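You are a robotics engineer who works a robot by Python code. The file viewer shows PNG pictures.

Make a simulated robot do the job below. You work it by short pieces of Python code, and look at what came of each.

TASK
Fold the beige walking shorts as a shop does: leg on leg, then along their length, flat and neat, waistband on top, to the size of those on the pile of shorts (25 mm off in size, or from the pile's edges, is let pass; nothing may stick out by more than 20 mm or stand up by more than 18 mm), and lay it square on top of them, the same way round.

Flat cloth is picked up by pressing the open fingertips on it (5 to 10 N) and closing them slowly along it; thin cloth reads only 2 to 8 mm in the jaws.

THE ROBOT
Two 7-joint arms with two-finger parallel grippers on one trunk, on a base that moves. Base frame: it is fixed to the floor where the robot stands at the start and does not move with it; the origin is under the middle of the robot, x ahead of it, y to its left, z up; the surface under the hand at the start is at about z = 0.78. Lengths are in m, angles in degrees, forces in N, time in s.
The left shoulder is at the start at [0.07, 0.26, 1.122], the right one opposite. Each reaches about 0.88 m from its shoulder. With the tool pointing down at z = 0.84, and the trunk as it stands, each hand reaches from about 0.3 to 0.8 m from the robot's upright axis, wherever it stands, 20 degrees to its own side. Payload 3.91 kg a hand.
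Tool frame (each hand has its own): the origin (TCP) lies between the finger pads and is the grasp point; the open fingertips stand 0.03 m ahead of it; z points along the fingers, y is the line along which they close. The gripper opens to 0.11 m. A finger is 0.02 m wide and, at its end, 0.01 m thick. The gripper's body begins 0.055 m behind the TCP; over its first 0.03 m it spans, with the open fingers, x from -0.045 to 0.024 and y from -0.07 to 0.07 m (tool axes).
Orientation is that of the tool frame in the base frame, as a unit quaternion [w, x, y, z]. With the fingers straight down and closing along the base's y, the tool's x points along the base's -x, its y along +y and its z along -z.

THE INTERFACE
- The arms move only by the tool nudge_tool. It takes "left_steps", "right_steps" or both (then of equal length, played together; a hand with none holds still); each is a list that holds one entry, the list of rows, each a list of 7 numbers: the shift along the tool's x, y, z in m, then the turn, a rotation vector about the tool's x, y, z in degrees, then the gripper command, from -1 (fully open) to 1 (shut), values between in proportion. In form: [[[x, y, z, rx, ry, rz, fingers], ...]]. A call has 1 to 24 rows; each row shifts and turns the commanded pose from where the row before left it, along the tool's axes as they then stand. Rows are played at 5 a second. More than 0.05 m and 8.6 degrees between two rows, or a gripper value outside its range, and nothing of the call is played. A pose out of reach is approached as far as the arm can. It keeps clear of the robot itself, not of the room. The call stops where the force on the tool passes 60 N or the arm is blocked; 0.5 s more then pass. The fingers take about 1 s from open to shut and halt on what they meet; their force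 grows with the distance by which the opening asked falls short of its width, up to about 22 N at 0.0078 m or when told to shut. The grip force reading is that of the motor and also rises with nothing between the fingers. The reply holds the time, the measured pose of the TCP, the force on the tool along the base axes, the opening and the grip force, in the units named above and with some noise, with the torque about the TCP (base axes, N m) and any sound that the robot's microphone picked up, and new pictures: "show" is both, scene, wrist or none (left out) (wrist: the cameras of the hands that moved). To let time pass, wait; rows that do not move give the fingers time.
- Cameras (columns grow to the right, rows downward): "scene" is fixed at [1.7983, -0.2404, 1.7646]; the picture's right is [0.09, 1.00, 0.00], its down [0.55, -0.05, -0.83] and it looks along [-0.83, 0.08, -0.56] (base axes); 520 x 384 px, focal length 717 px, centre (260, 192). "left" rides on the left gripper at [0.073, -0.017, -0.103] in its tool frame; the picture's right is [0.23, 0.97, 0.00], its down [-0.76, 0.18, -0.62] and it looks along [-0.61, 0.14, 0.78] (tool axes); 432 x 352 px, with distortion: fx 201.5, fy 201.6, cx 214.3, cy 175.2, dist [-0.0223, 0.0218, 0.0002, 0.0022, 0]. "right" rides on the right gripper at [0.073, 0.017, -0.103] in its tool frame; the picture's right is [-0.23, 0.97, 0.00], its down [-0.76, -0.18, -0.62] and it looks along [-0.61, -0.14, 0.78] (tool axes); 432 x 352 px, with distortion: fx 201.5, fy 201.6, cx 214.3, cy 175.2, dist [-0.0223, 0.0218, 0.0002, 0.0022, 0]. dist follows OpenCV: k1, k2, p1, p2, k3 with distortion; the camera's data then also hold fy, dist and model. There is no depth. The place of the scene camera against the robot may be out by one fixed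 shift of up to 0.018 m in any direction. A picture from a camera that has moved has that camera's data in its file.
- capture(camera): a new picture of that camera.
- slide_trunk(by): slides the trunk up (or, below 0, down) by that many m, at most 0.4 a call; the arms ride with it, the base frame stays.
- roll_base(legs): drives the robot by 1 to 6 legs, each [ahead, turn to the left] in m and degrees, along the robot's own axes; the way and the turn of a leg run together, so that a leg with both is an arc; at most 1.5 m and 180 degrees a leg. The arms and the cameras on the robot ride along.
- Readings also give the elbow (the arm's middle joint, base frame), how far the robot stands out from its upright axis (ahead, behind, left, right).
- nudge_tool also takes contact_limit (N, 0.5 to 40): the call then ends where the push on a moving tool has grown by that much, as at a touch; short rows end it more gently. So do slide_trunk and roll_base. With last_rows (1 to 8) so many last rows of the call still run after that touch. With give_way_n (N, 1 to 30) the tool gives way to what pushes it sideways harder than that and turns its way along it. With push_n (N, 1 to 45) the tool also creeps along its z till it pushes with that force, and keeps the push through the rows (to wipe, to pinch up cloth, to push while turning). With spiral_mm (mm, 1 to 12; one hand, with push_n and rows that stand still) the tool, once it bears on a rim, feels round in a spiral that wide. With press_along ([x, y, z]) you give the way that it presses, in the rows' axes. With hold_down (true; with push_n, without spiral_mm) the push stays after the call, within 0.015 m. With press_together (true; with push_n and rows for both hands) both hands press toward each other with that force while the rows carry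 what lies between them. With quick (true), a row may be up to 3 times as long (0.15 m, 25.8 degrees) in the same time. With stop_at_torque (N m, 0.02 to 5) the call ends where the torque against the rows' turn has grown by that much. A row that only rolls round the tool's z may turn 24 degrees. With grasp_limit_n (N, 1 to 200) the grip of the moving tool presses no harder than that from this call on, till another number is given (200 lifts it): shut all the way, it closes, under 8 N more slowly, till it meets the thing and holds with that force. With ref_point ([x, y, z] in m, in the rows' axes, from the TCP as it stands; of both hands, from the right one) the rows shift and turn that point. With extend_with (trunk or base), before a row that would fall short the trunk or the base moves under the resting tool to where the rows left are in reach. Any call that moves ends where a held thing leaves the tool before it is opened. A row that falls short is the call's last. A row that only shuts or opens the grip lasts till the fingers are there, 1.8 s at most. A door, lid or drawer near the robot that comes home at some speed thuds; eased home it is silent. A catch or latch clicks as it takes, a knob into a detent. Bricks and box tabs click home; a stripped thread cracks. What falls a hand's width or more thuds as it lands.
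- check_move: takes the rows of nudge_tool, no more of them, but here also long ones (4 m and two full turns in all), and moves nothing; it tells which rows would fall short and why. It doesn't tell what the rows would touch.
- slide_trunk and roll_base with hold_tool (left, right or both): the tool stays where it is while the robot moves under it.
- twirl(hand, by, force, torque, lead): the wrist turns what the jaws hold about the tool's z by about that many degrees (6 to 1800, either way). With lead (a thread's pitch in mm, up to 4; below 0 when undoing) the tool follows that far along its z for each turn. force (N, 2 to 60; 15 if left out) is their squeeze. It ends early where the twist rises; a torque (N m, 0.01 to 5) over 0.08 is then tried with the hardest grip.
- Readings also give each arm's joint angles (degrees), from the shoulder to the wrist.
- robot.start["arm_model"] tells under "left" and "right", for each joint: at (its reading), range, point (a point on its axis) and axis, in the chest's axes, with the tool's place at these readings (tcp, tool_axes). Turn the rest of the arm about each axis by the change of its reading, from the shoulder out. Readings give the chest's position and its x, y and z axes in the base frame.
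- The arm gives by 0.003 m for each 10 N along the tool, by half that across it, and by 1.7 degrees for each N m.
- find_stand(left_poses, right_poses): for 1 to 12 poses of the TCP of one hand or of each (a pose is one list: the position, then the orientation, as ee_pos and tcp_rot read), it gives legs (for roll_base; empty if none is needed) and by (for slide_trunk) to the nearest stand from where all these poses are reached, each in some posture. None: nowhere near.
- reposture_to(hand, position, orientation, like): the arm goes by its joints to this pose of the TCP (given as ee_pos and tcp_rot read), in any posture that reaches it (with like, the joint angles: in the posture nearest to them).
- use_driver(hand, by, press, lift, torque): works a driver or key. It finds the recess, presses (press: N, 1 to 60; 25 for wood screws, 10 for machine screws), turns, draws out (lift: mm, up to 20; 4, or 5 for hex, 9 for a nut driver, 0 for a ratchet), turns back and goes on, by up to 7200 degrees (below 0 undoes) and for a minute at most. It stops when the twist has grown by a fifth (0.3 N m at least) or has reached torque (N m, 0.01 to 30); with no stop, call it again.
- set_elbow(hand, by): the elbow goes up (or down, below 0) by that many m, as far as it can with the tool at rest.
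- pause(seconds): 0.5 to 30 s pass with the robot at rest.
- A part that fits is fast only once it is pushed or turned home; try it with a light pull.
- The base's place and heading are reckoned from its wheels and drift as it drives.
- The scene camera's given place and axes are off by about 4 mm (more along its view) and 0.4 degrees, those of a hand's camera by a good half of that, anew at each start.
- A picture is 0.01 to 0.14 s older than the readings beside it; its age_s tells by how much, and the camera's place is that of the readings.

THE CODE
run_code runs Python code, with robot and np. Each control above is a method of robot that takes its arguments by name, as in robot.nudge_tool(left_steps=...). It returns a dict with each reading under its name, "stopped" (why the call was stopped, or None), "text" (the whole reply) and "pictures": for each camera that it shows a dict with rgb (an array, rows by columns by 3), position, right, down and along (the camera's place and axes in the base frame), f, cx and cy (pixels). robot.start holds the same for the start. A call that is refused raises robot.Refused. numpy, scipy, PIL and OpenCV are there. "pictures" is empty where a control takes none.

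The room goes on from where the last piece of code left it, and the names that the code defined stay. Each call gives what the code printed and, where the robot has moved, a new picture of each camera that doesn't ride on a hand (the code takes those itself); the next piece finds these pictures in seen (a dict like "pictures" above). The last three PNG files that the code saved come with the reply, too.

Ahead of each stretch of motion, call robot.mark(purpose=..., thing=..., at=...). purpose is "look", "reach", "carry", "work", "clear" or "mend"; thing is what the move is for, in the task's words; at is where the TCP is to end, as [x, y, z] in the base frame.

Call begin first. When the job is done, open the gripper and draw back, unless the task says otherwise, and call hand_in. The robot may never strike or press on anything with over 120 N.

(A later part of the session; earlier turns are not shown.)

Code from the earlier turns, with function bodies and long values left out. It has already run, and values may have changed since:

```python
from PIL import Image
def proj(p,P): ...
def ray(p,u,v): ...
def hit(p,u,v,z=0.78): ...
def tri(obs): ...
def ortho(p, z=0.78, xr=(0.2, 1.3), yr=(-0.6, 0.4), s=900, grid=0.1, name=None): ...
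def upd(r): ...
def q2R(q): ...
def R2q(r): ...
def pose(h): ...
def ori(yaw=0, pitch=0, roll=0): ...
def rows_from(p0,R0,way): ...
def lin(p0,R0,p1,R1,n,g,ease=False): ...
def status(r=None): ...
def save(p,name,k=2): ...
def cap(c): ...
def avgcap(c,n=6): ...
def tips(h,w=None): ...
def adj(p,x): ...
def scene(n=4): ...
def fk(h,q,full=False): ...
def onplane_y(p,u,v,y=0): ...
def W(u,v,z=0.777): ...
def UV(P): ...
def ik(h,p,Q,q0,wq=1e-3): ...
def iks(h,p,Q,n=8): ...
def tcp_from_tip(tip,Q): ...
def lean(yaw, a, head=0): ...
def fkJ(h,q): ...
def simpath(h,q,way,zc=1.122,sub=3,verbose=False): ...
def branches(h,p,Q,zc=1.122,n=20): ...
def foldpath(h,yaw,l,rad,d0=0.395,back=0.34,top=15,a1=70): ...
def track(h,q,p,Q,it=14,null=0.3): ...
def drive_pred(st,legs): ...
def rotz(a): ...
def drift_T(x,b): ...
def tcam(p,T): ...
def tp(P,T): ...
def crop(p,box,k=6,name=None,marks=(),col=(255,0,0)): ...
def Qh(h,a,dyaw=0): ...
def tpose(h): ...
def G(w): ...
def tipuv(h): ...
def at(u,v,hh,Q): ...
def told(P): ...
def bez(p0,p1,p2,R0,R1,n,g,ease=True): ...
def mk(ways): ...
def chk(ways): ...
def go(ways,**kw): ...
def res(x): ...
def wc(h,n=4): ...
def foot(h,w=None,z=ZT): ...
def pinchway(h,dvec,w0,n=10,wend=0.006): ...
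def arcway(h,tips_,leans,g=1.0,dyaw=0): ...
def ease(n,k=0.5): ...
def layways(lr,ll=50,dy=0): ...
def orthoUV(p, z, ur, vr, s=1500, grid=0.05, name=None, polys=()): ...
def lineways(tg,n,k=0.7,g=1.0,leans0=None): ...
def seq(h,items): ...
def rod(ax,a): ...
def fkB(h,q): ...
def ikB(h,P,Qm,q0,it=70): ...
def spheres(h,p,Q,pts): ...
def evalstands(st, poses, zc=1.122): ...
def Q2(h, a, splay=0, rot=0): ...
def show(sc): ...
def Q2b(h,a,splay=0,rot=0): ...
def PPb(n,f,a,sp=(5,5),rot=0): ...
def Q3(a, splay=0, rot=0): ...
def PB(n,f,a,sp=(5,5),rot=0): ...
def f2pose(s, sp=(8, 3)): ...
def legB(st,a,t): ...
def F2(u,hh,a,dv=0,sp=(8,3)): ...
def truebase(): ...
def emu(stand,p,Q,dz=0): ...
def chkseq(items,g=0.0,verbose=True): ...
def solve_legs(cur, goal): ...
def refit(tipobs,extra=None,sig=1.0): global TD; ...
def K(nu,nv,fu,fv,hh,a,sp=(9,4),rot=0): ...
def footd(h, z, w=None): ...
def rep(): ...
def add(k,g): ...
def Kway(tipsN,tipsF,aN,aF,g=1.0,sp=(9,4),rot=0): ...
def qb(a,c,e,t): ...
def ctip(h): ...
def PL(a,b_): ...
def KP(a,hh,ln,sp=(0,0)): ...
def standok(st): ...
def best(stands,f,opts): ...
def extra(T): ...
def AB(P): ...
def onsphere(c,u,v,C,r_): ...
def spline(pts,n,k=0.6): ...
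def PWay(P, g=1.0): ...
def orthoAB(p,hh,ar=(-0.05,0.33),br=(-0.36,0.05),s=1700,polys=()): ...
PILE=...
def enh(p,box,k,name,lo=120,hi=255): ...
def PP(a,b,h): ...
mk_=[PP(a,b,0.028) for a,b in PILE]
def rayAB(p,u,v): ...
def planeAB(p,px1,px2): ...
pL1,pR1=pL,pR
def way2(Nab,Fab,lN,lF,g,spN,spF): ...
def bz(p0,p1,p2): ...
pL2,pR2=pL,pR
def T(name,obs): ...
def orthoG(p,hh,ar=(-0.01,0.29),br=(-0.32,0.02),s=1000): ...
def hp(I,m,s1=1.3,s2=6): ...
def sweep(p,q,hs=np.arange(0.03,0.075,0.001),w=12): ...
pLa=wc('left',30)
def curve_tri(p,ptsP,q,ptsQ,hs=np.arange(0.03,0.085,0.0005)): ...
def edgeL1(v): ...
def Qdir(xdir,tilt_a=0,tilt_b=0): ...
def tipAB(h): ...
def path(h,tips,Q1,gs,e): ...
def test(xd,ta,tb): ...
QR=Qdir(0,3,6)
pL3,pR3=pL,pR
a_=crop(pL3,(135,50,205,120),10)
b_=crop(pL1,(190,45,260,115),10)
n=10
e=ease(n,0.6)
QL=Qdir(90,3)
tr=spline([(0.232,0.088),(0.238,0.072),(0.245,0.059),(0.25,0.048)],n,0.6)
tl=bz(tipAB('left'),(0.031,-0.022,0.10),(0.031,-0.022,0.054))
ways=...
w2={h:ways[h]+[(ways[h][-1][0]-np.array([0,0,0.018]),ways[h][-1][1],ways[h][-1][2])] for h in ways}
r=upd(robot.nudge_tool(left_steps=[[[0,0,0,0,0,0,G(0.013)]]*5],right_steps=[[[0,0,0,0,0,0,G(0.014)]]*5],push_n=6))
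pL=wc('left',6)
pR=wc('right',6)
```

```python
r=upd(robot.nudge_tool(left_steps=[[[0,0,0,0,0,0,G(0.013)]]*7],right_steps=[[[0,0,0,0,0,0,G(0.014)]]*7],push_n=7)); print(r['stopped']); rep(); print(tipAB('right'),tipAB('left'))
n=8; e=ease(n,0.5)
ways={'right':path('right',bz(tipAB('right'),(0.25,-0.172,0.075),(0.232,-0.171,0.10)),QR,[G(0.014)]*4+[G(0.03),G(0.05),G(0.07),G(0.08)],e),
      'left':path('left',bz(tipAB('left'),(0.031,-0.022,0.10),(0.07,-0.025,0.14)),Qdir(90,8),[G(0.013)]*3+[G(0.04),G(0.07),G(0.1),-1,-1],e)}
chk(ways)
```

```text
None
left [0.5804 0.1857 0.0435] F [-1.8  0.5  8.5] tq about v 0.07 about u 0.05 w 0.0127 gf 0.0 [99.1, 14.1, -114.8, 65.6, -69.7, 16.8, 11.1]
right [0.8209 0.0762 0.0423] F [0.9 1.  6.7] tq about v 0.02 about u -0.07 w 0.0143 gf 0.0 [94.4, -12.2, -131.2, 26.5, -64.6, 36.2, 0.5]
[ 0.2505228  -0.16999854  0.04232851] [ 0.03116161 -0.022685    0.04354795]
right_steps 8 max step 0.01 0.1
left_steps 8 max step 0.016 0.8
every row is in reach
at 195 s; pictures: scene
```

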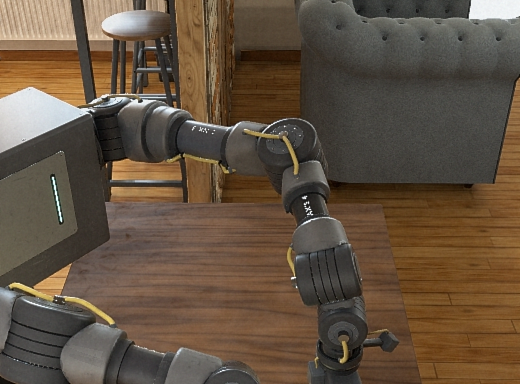

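```python
robot.mark(purpose='clear',thing='folded beige walking shorts on the pile',at=told(ways['right'][-1][0]))
go(ways); print(tipAB('right'),tipAB('left'))
pL=wc('left',16); pR=wc('right',16); pL4,pR4=pL,pR
crop(pL,(80,0,432,230),4,'l.png',mk_); crop(pR,(40,0,432,230),4,'r.png',mk_)
```

```text
stopped: None
left tip [0.6197 0.1903 0.1372] F [-0.2, -0.4, -0.2] w 0.1099 gf 0.0 J [108.4, 10.6, -116.5, 61.1, -70.0, 26.0, 10.4]
right tip [0.8037 0.0733 0.0968] F [0.0, 0.7, 0.3] w 0.0805 gf 0.0 J [100.9, -10.2, -123.5, 33.6, -71.4, 32.5, 0.6]
["left joints allow a turn about the tool's z of: [200.0, -170.0]", "right joints allow a turn about the tool's z of: [180.0, -200.0]"]
[ 0.23302988 -0.17008736  0.09679981] [ 0.07059009 -0.02458375  0.13717725]
at 197 s; pictures: scene, l.png, r.png
```

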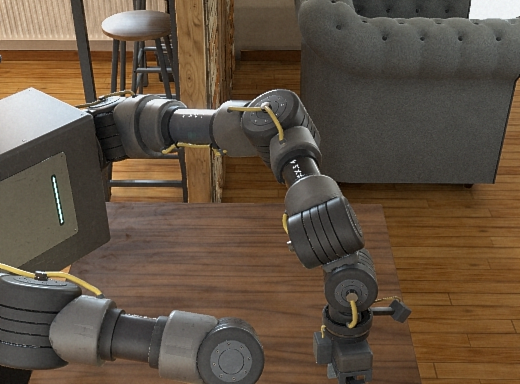

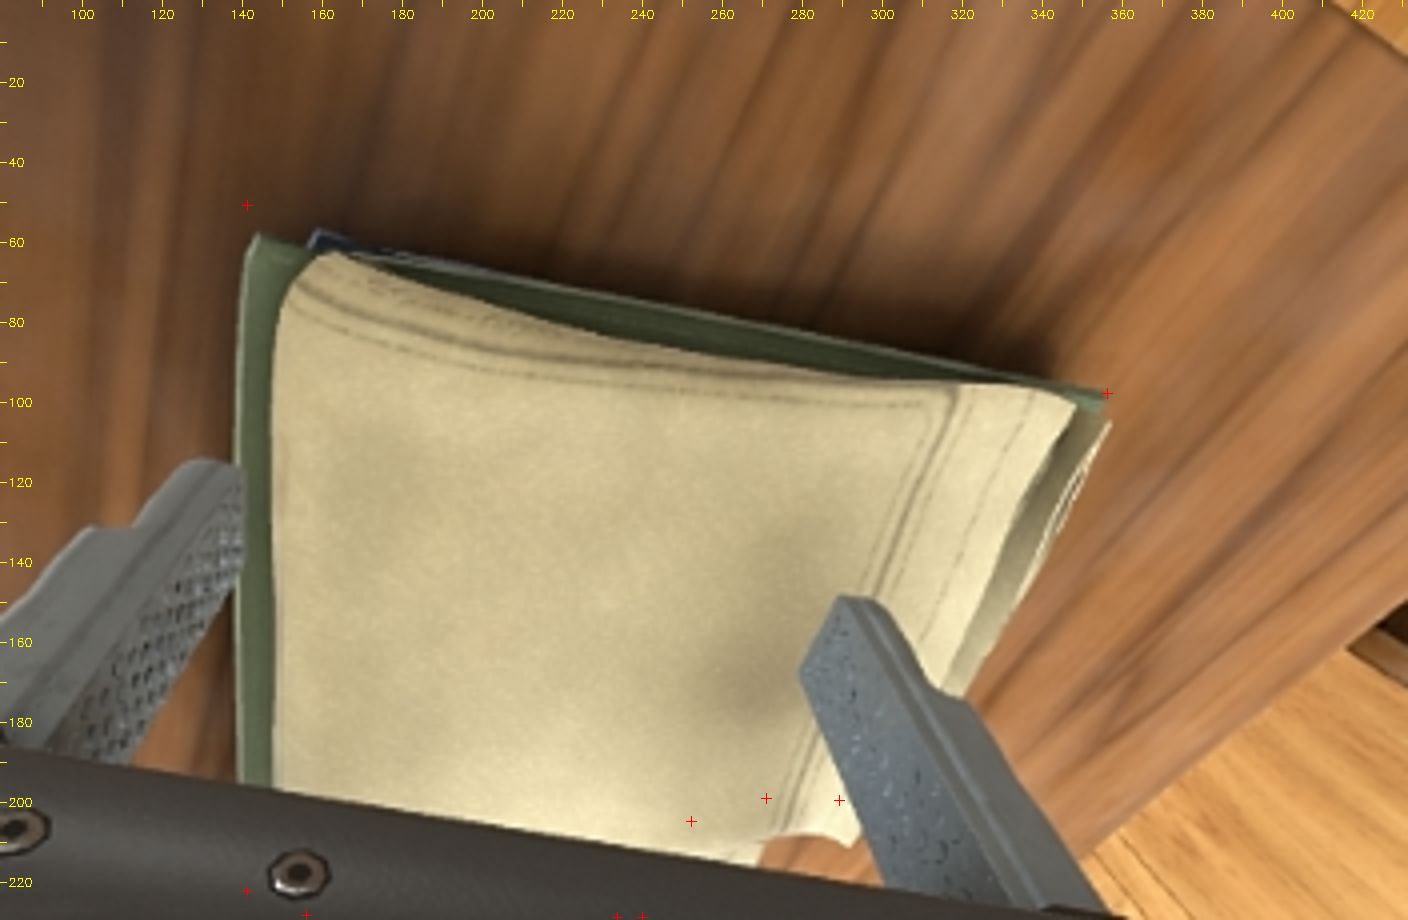

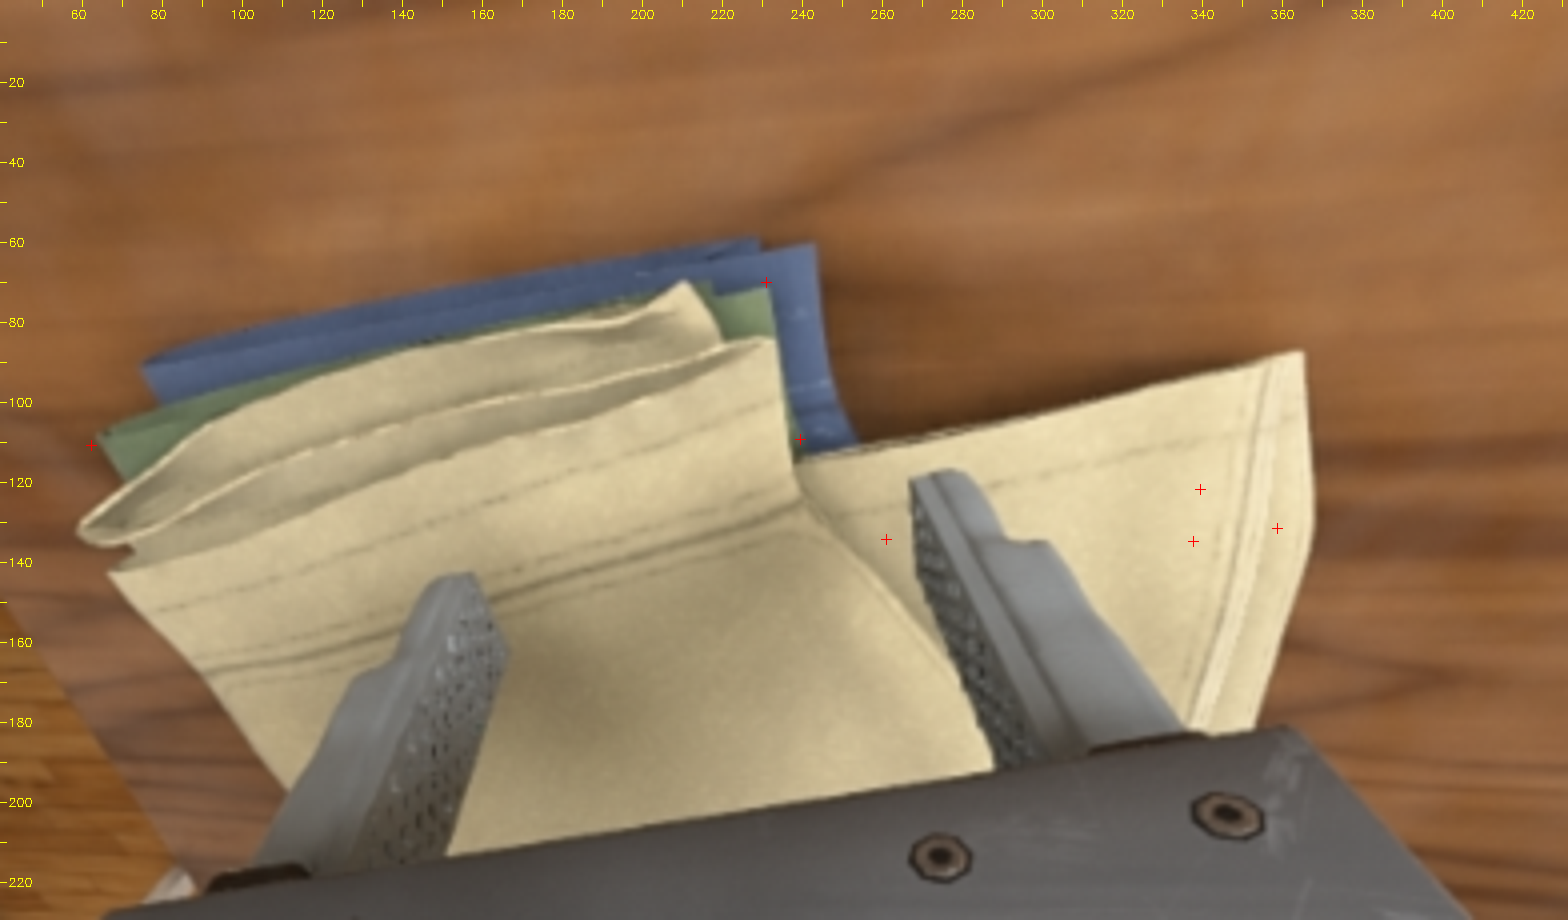

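```python
n=9; e=ease(n,0.6)
ways={'right':path('right',bz(tipAB('right'),(0.225,-0.19,0.21),(0.13,-0.25,0.25)),Qdir(15,6,6),[-1]*n,e),
      'left':path('left',bz(tipAB('left'),(0.06,-0.025,0.20),(-0.04,-0.01,0.23)),Qdir(90,16),[-1]*n,e)}
chk(ways)
txt=robot.check_move(**mk(ways))['text']
if 'every row' in txt:
    robot.mark(purpose='clear',thing='folded beige walking shorts on the pile',at=told(ways['right'][-1][0]))
    go(ways); print(tipAB('right'),tipAB('left'))
    pL=wc('left',20); pR=wc('right',20); pL5,pR5=pL,pR
    print(AB(pL['position']),AB(pR['position']))
    crop(pL,(100,0,432,230),4,'l.png',mk_); crop(pR,(0,0,380,230),4,'r.png',mk_)
    im=np.hstack([orthoAB(pL,0.048,polys=[PILE]),orthoAB(pR,0.045,polys=[PILE])]); Image.fromarray(im).save('o.png')
```

```text
right_steps 9 max step 0.03 2.3
left_steps 9 max step 0.023 1.2
every row is in reach
stopped: None
left tip [0.5079 0.186  0.2294] F [-0.1, -0.4, -0.3] w 0.1099 gf 0.0 J [121.9, 34.4, -111.5, 94.0, -69.4, 20.6, 19.6]
right tip [ 0.7156 -0.0223  0.2496] F [0.0, 0.7, 0.0] w 0.1099 gf 0.1 J [127.5, 3.4, -114.6, 85.6, -69.1, 30.7, 19.1]
["left joints allow a turn about the tool's z of: [200.0, -150.0]", "right joints allow a turn about the tool's z of: [150.0, -210.0]"]
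[ 0.13050242 -0.24994427  0.24962762] [-0.04033988 -0.0105605   0.22936701]
[-0.09311112  0.06116515  0.3528    ] [ 0.19116731 -0.26324476  0.389     ]
at 199 s; pictures: scene, l.png, r.png, o.png
```

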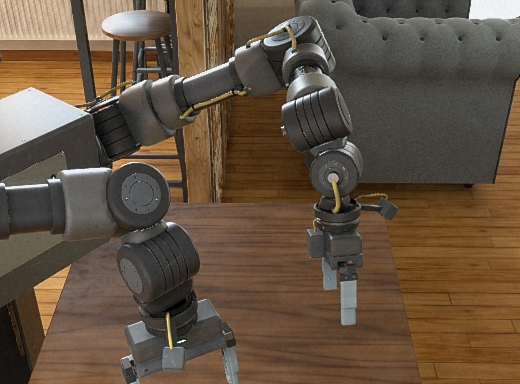

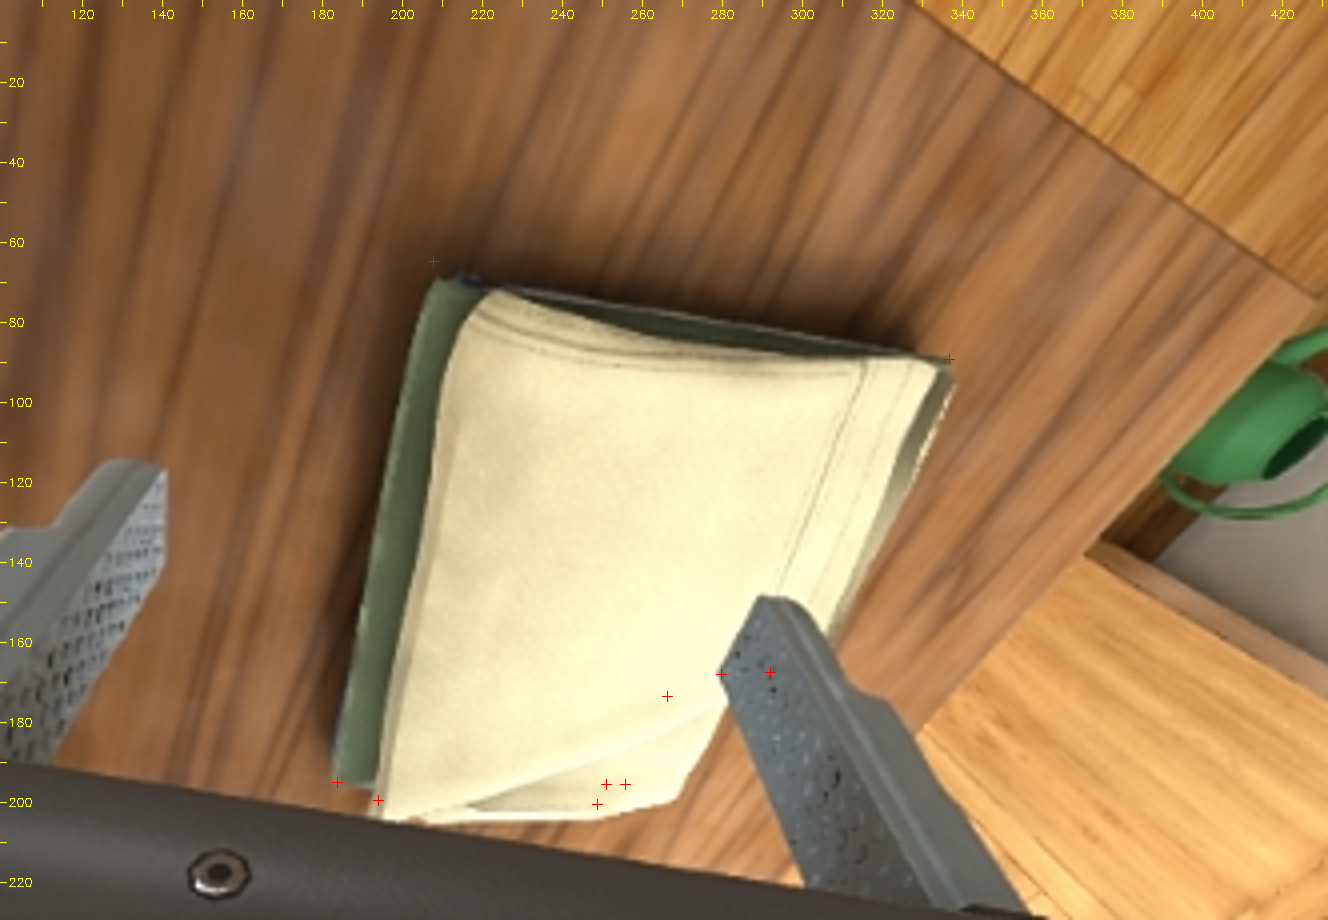

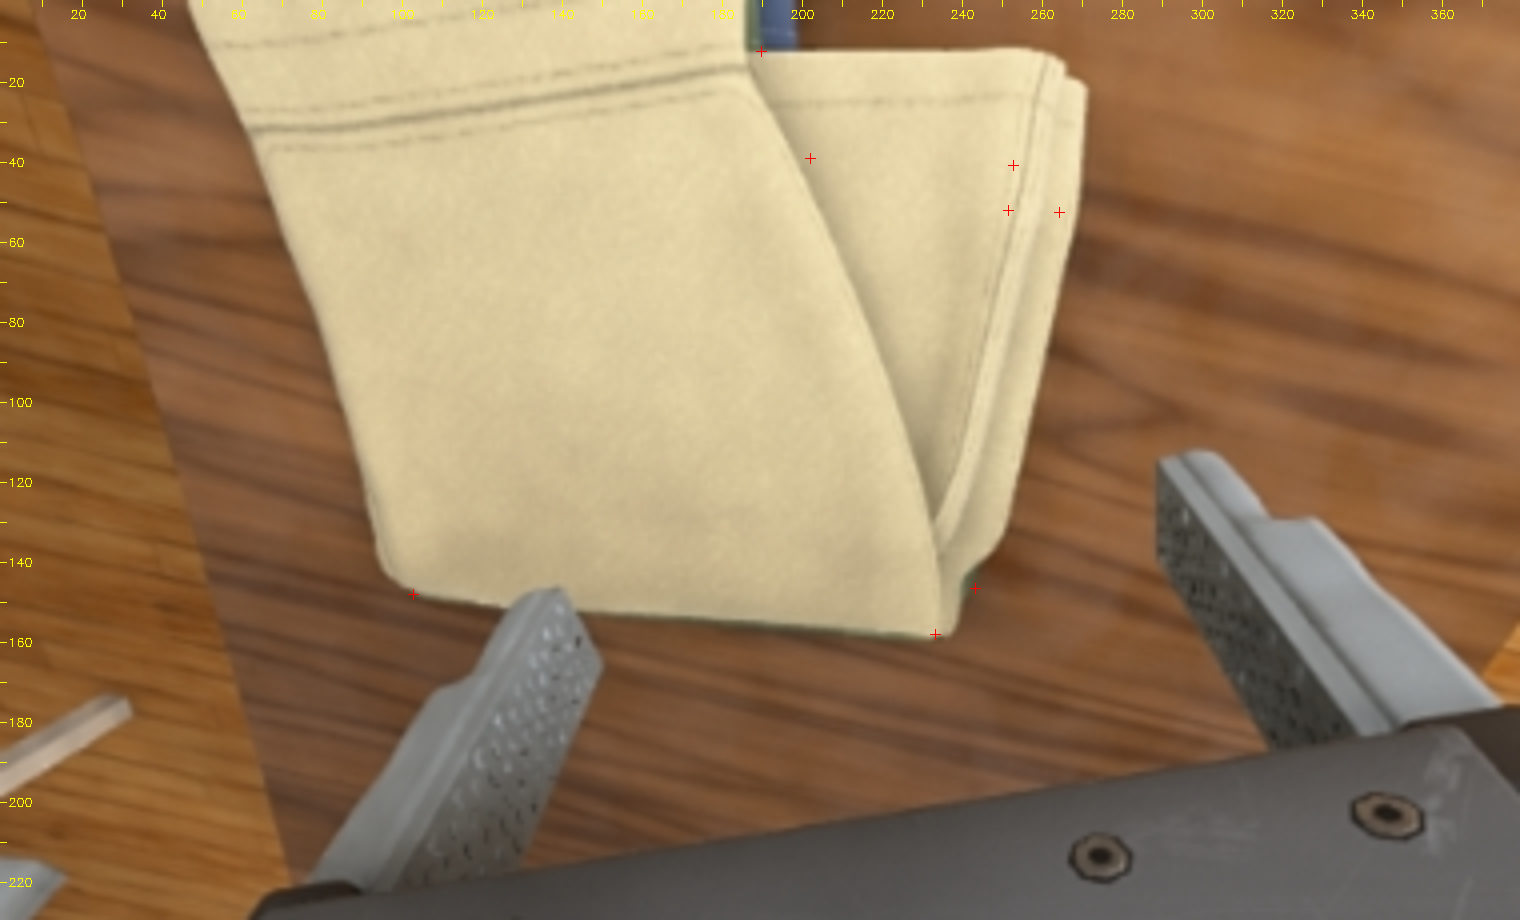

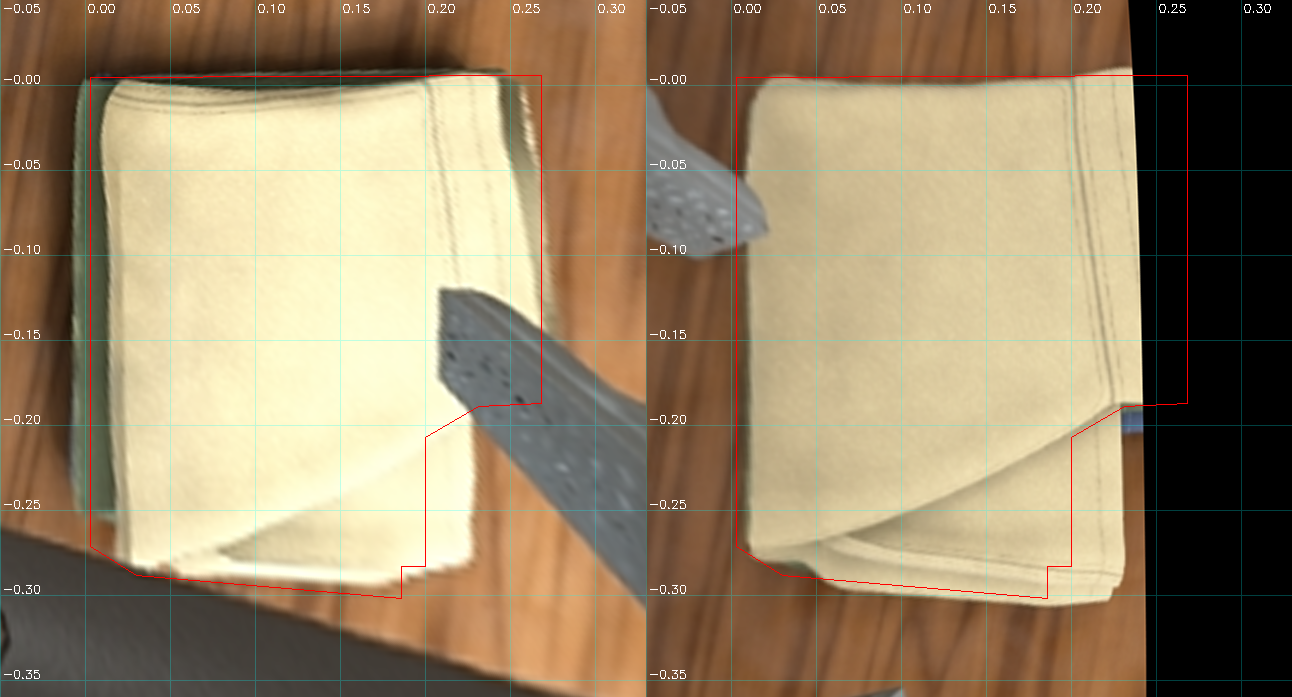

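```python
for nm,(p,q) in {'L5-L4':(pL5,pL4),'R5-R4':(pR5,pR4),'R5-L5':(pR5,pL5),'R5-R1':(pR5,pR1)}.items():
    Hm,Cm=sweep(p,q,w=7); print(nm)
    As=np.r_[np.arange(0.02,0.07,0.01),np.arange(0.08,0.23,0.04),0.22,0.24,0.255]
    print('      '+' '.join(f'{a:7.3f}' for a in As))
    for b in np.r_[np.arange(-0.01,-0.05,-0.01),np.arange(-0.06,-0.31,-0.02)]:
        i=int((0.02-b)*1000); row=[(Hm[i,int((a+0.01)*1000)],Cm[i,int((a+0.01)*1000)]) for a in As]
        if any(c>0.6 for _,c in row): print(f'{b:5.2f} '+' '.join(f'{h*1000:3.0f}({c*10:.0f}) ' if c>0.6 else '   .   ' for h,c in row))
T('waist outer corner',[(pL4,292,211),(pR4,232.5,84)])
T('spine fold corner',[(pL4,162,62.5),(pL5,223,72)])
T('spine waist corner',[(pL4,348.3,100.5),(pL5,334,92)])
T('outer fold corner',[(pR5,235,158.5),(pR1,236,136.4)])
T('lower hem corner',[(pR5,271,21),(pR4,365,87.5)])
T('top hem corner',[(pR5,265.5,15.5),(pR4,365,87.5)])
```

```text
L5-L4
        0.020   0.030   0.040   0.050   0.060   0.080   0.120   0.160   0.200   0.220   0.240   0.255
-0.01  50(7)   51(8)   55(9)   55(9)   53(9)   74(9)   56(10)   32(10)   52(9)   53(9)   47(9)     .   
-0.02  52(7)   54(8)   55(9)   54(9)   53(10)   55(9)   52(10)   30(9)   52(9)   52(9)   48(8)     .   
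-0.03    .     53(7)   53(8)   53(9)   53(10)   52(10)   52(8)   30(8)   53(9)   53(9)   53(9)     .   
-0.04    .       .     54(7)   52(9)   51(9)   51(9)   52(8)   55(8)   54(9)   56(9)   58(10)   50(9) 
-0.06  56(7)     .     70(6)   54(8)   53(8)   51(6)   50(7)   53(6)   55(9)   54(7)   60(10)   53(9) 
-0.08    .       .     59(6)     .     53(6)     .     52(6)   51(7)     .       .     60(10)   54(9) 
-0.10    .       .     59(7)     .       .     49(6)     .       .       .       .       .       .   
-0.12  60(8)   60(8)     .       .     50(7)   50(7)   50(8)   49(6)   51(7)     .       .       .   
-0.14    .       .       .       .     54(6)   50(8)   51(8)   49(6)     .       .       .       .   
-0.16    .       .       .     58(6)   53(8)     .     50(9)     .       .       .       .       .   
-0.18    .       .       .       .     51(7)     .     60(7)     .       .       .       .       .   
-0.20    .       .       .       .       .       .       .       .     50(7)     .       .       .   
-0.22    .       .       .       .       .       .       .       .     33(7)     .       .       .   
R5-R4
        0.020   0.030   0.040   0.050   0.060   0.080   0.120   0.160   0.200   0.220   0.240   0.255
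-0.01    .       .       .       .       .       .       .       .     47(8)   48(8)     .       .   
-0.02    .       .       .       .       .       .       .       .     48(8)   49(8)     .       .   
-0.03    .       .       .       .       .       .       .       .     49(7)   49(7)     .       .   
-0.04    .       .       .       .       .       .       .       .     50(8)   50(7)     .       .   
-0.06    .       .       .       .       .       .       .       .       .     51(7)     .       .   
-0.08    .       .       .       .       .       .       .     48(6)     .       .       .       .   
-0.12    .       .       .       .       .       .       .       .     50(6)   51(7)   40(6)     .   
-0.14    .       .       .       .       .       .       .     48(8)   51(6)   52(8)     .       .   
-0.16    .       .       .       .       .       .       .     48(7)     .     53(7)     .       .   
-0.20    .       .       .       .       .       .       .     50(7)   53(9)   56(8)     .       .   
-0.22    .       .       .       .       .       .       .     44(9)     .       .       .       .   
-0.24    .       .       .       .       .       .       .       .     38(6)   42(9)     .       .   
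-0.26    .       .       .       .       .       .       .       .     42(9)   41(9)     .       .   
-0.28    .       .       .       .       .       .       .     48(7)   43(7)   42(7)     .       .   
-0.30    .       .       .       .       .       .       .     39(6)   37(6)     .       .       .   
R5-L5
        0.020   0.030   0.040   0.050   0.060   0.080   0.120   0.160   0.200   0.220   0.240   0.255
-0.01    .     54(7)   57(9)   57(9)   56(8)   54(6)   53(8)   56(9)   51(8)   51(8)     .       .   
-0.02    .     58(7)   58(9)   58(9)   59(9)   58(9)   56(9)   55(8)   51(7)   51(8)     .       .   
-0.03    .       .       .     53(8)   53(8)     .     53(7)     .     52(8)   52(8)     .       .   
-0.04    .       .       .     52(8)   52(8)   52(7)   52(7)   52(7)   53(8)   53(9)     .       .   
-0.06    .       .     57(7)   54(8)   54(8)   52(7)   51(7)   51(8)   54(8)   55(9)     .       .   
-0.08    .       .       .     55(7)   54(7)     .     51(8)   51(8)   54(8)   55(8)     .       .   
-0.10  45(6)     .       .       .       .     51(7)   51(6)   51(8)   54(8)   55(8)     .       .   
-0.12    .       .       .     56(6)   54(7)   51(7)   51(8)   51(8)   53(8)     .       .       .   
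-0.14    .       .       .       .     54(6)   51(7)   52(7)   51(7)     .       .       .       .   
-0.16  45(6)   68(6)     .       .     53(6)   51(7)   51(9)   52(7)     .       .       .       .   
-0.18  46(7)   69(8)     .       .     54(6)   52(9)   51(8)     .     53(7)     .       .       .   
-0.20  44(6)   30(6)   30(6)     .     54(6)   52(7)     .     55(7)   53(9)     .       .       .   
-0.22    .       .       .       .       .       .     55(8)   55(9)     .       .       .       .   
-0.24    .     64(7)   61(6)   59(9)   59(9)   58(9)   55(9)   55(7)     .     44(7)     .       .   
-0.26    .       .     57(7)   56(9)   56(8)   56(9)     .     47(6)   46(8)   44(8)     .       .   
-0.28    .       .       .       .       .       .       .     50(7)   46(9)     .       .       .   
-0.30    .       .       .       .       .       .       .     36(8)     .       .       .       .   
R5-R1
        0.020   0.030   0.040   0.050   0.060   0.080   0.120   0.160   0.200   0.220   0.240   0.255
-0.18  51(7)   66(8)     .       .       .       .       .       .       .       .       .       .   
-0.20  30(6)     .       .       .       .       .       .       .       .       .       .       .   
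-0.22    .       .       .       .       .       .     57(6)   54(9)     .     41(7)     .       .   
-0.24  58(6)     .       .     56(7)   58(7)   56(7)   53(9)   52(8)     .     41(9)     .       .   
-0.26    .       .     58(8)   56(9)   56(9)   55(8)   51(9)   50(8)   58(8)   39(8)     .       .   
-0.28    .       .       .       .       .     54(6)   52(7)   53(7)   55(9)     .       .       .   
-0.30    .       .       .       .       .       .       .     42(6)     .       .       .       .   
waist outer corner                 [ 0.2617 -0.1883  0.055 ] [array([ 0.1, -0. ]), array([0.1, 0. ])]
spine fold corner                  [0.0241 0.0015 0.0413] [array([-0. , -0.2]), array([-0. ,  0.1])]
spine waist corner                 [0.2315 0.0066 0.0578] [array([-0.1,  0.3]), array([ 0.1, -0.2])]
outer fold corner                  [ 0.017  -0.2749  0.058 ] [array([0.8, 0.7]), array([ 0.5, -1.9])]
lower hem corner                   [ 0.2249 -0.306   0.0153] [array([-0.1,  0.1]), array([ 0.3, -0.2])]
top hem corner                     [ 0.23   -0.2965  0.0327] [array([ 0.8, -0.7]), array([-1.4,  1.1])]
at 199 s; pictures: none, as the robot has not moved
```

Request:
hand_in()

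```text
Handed in.
```

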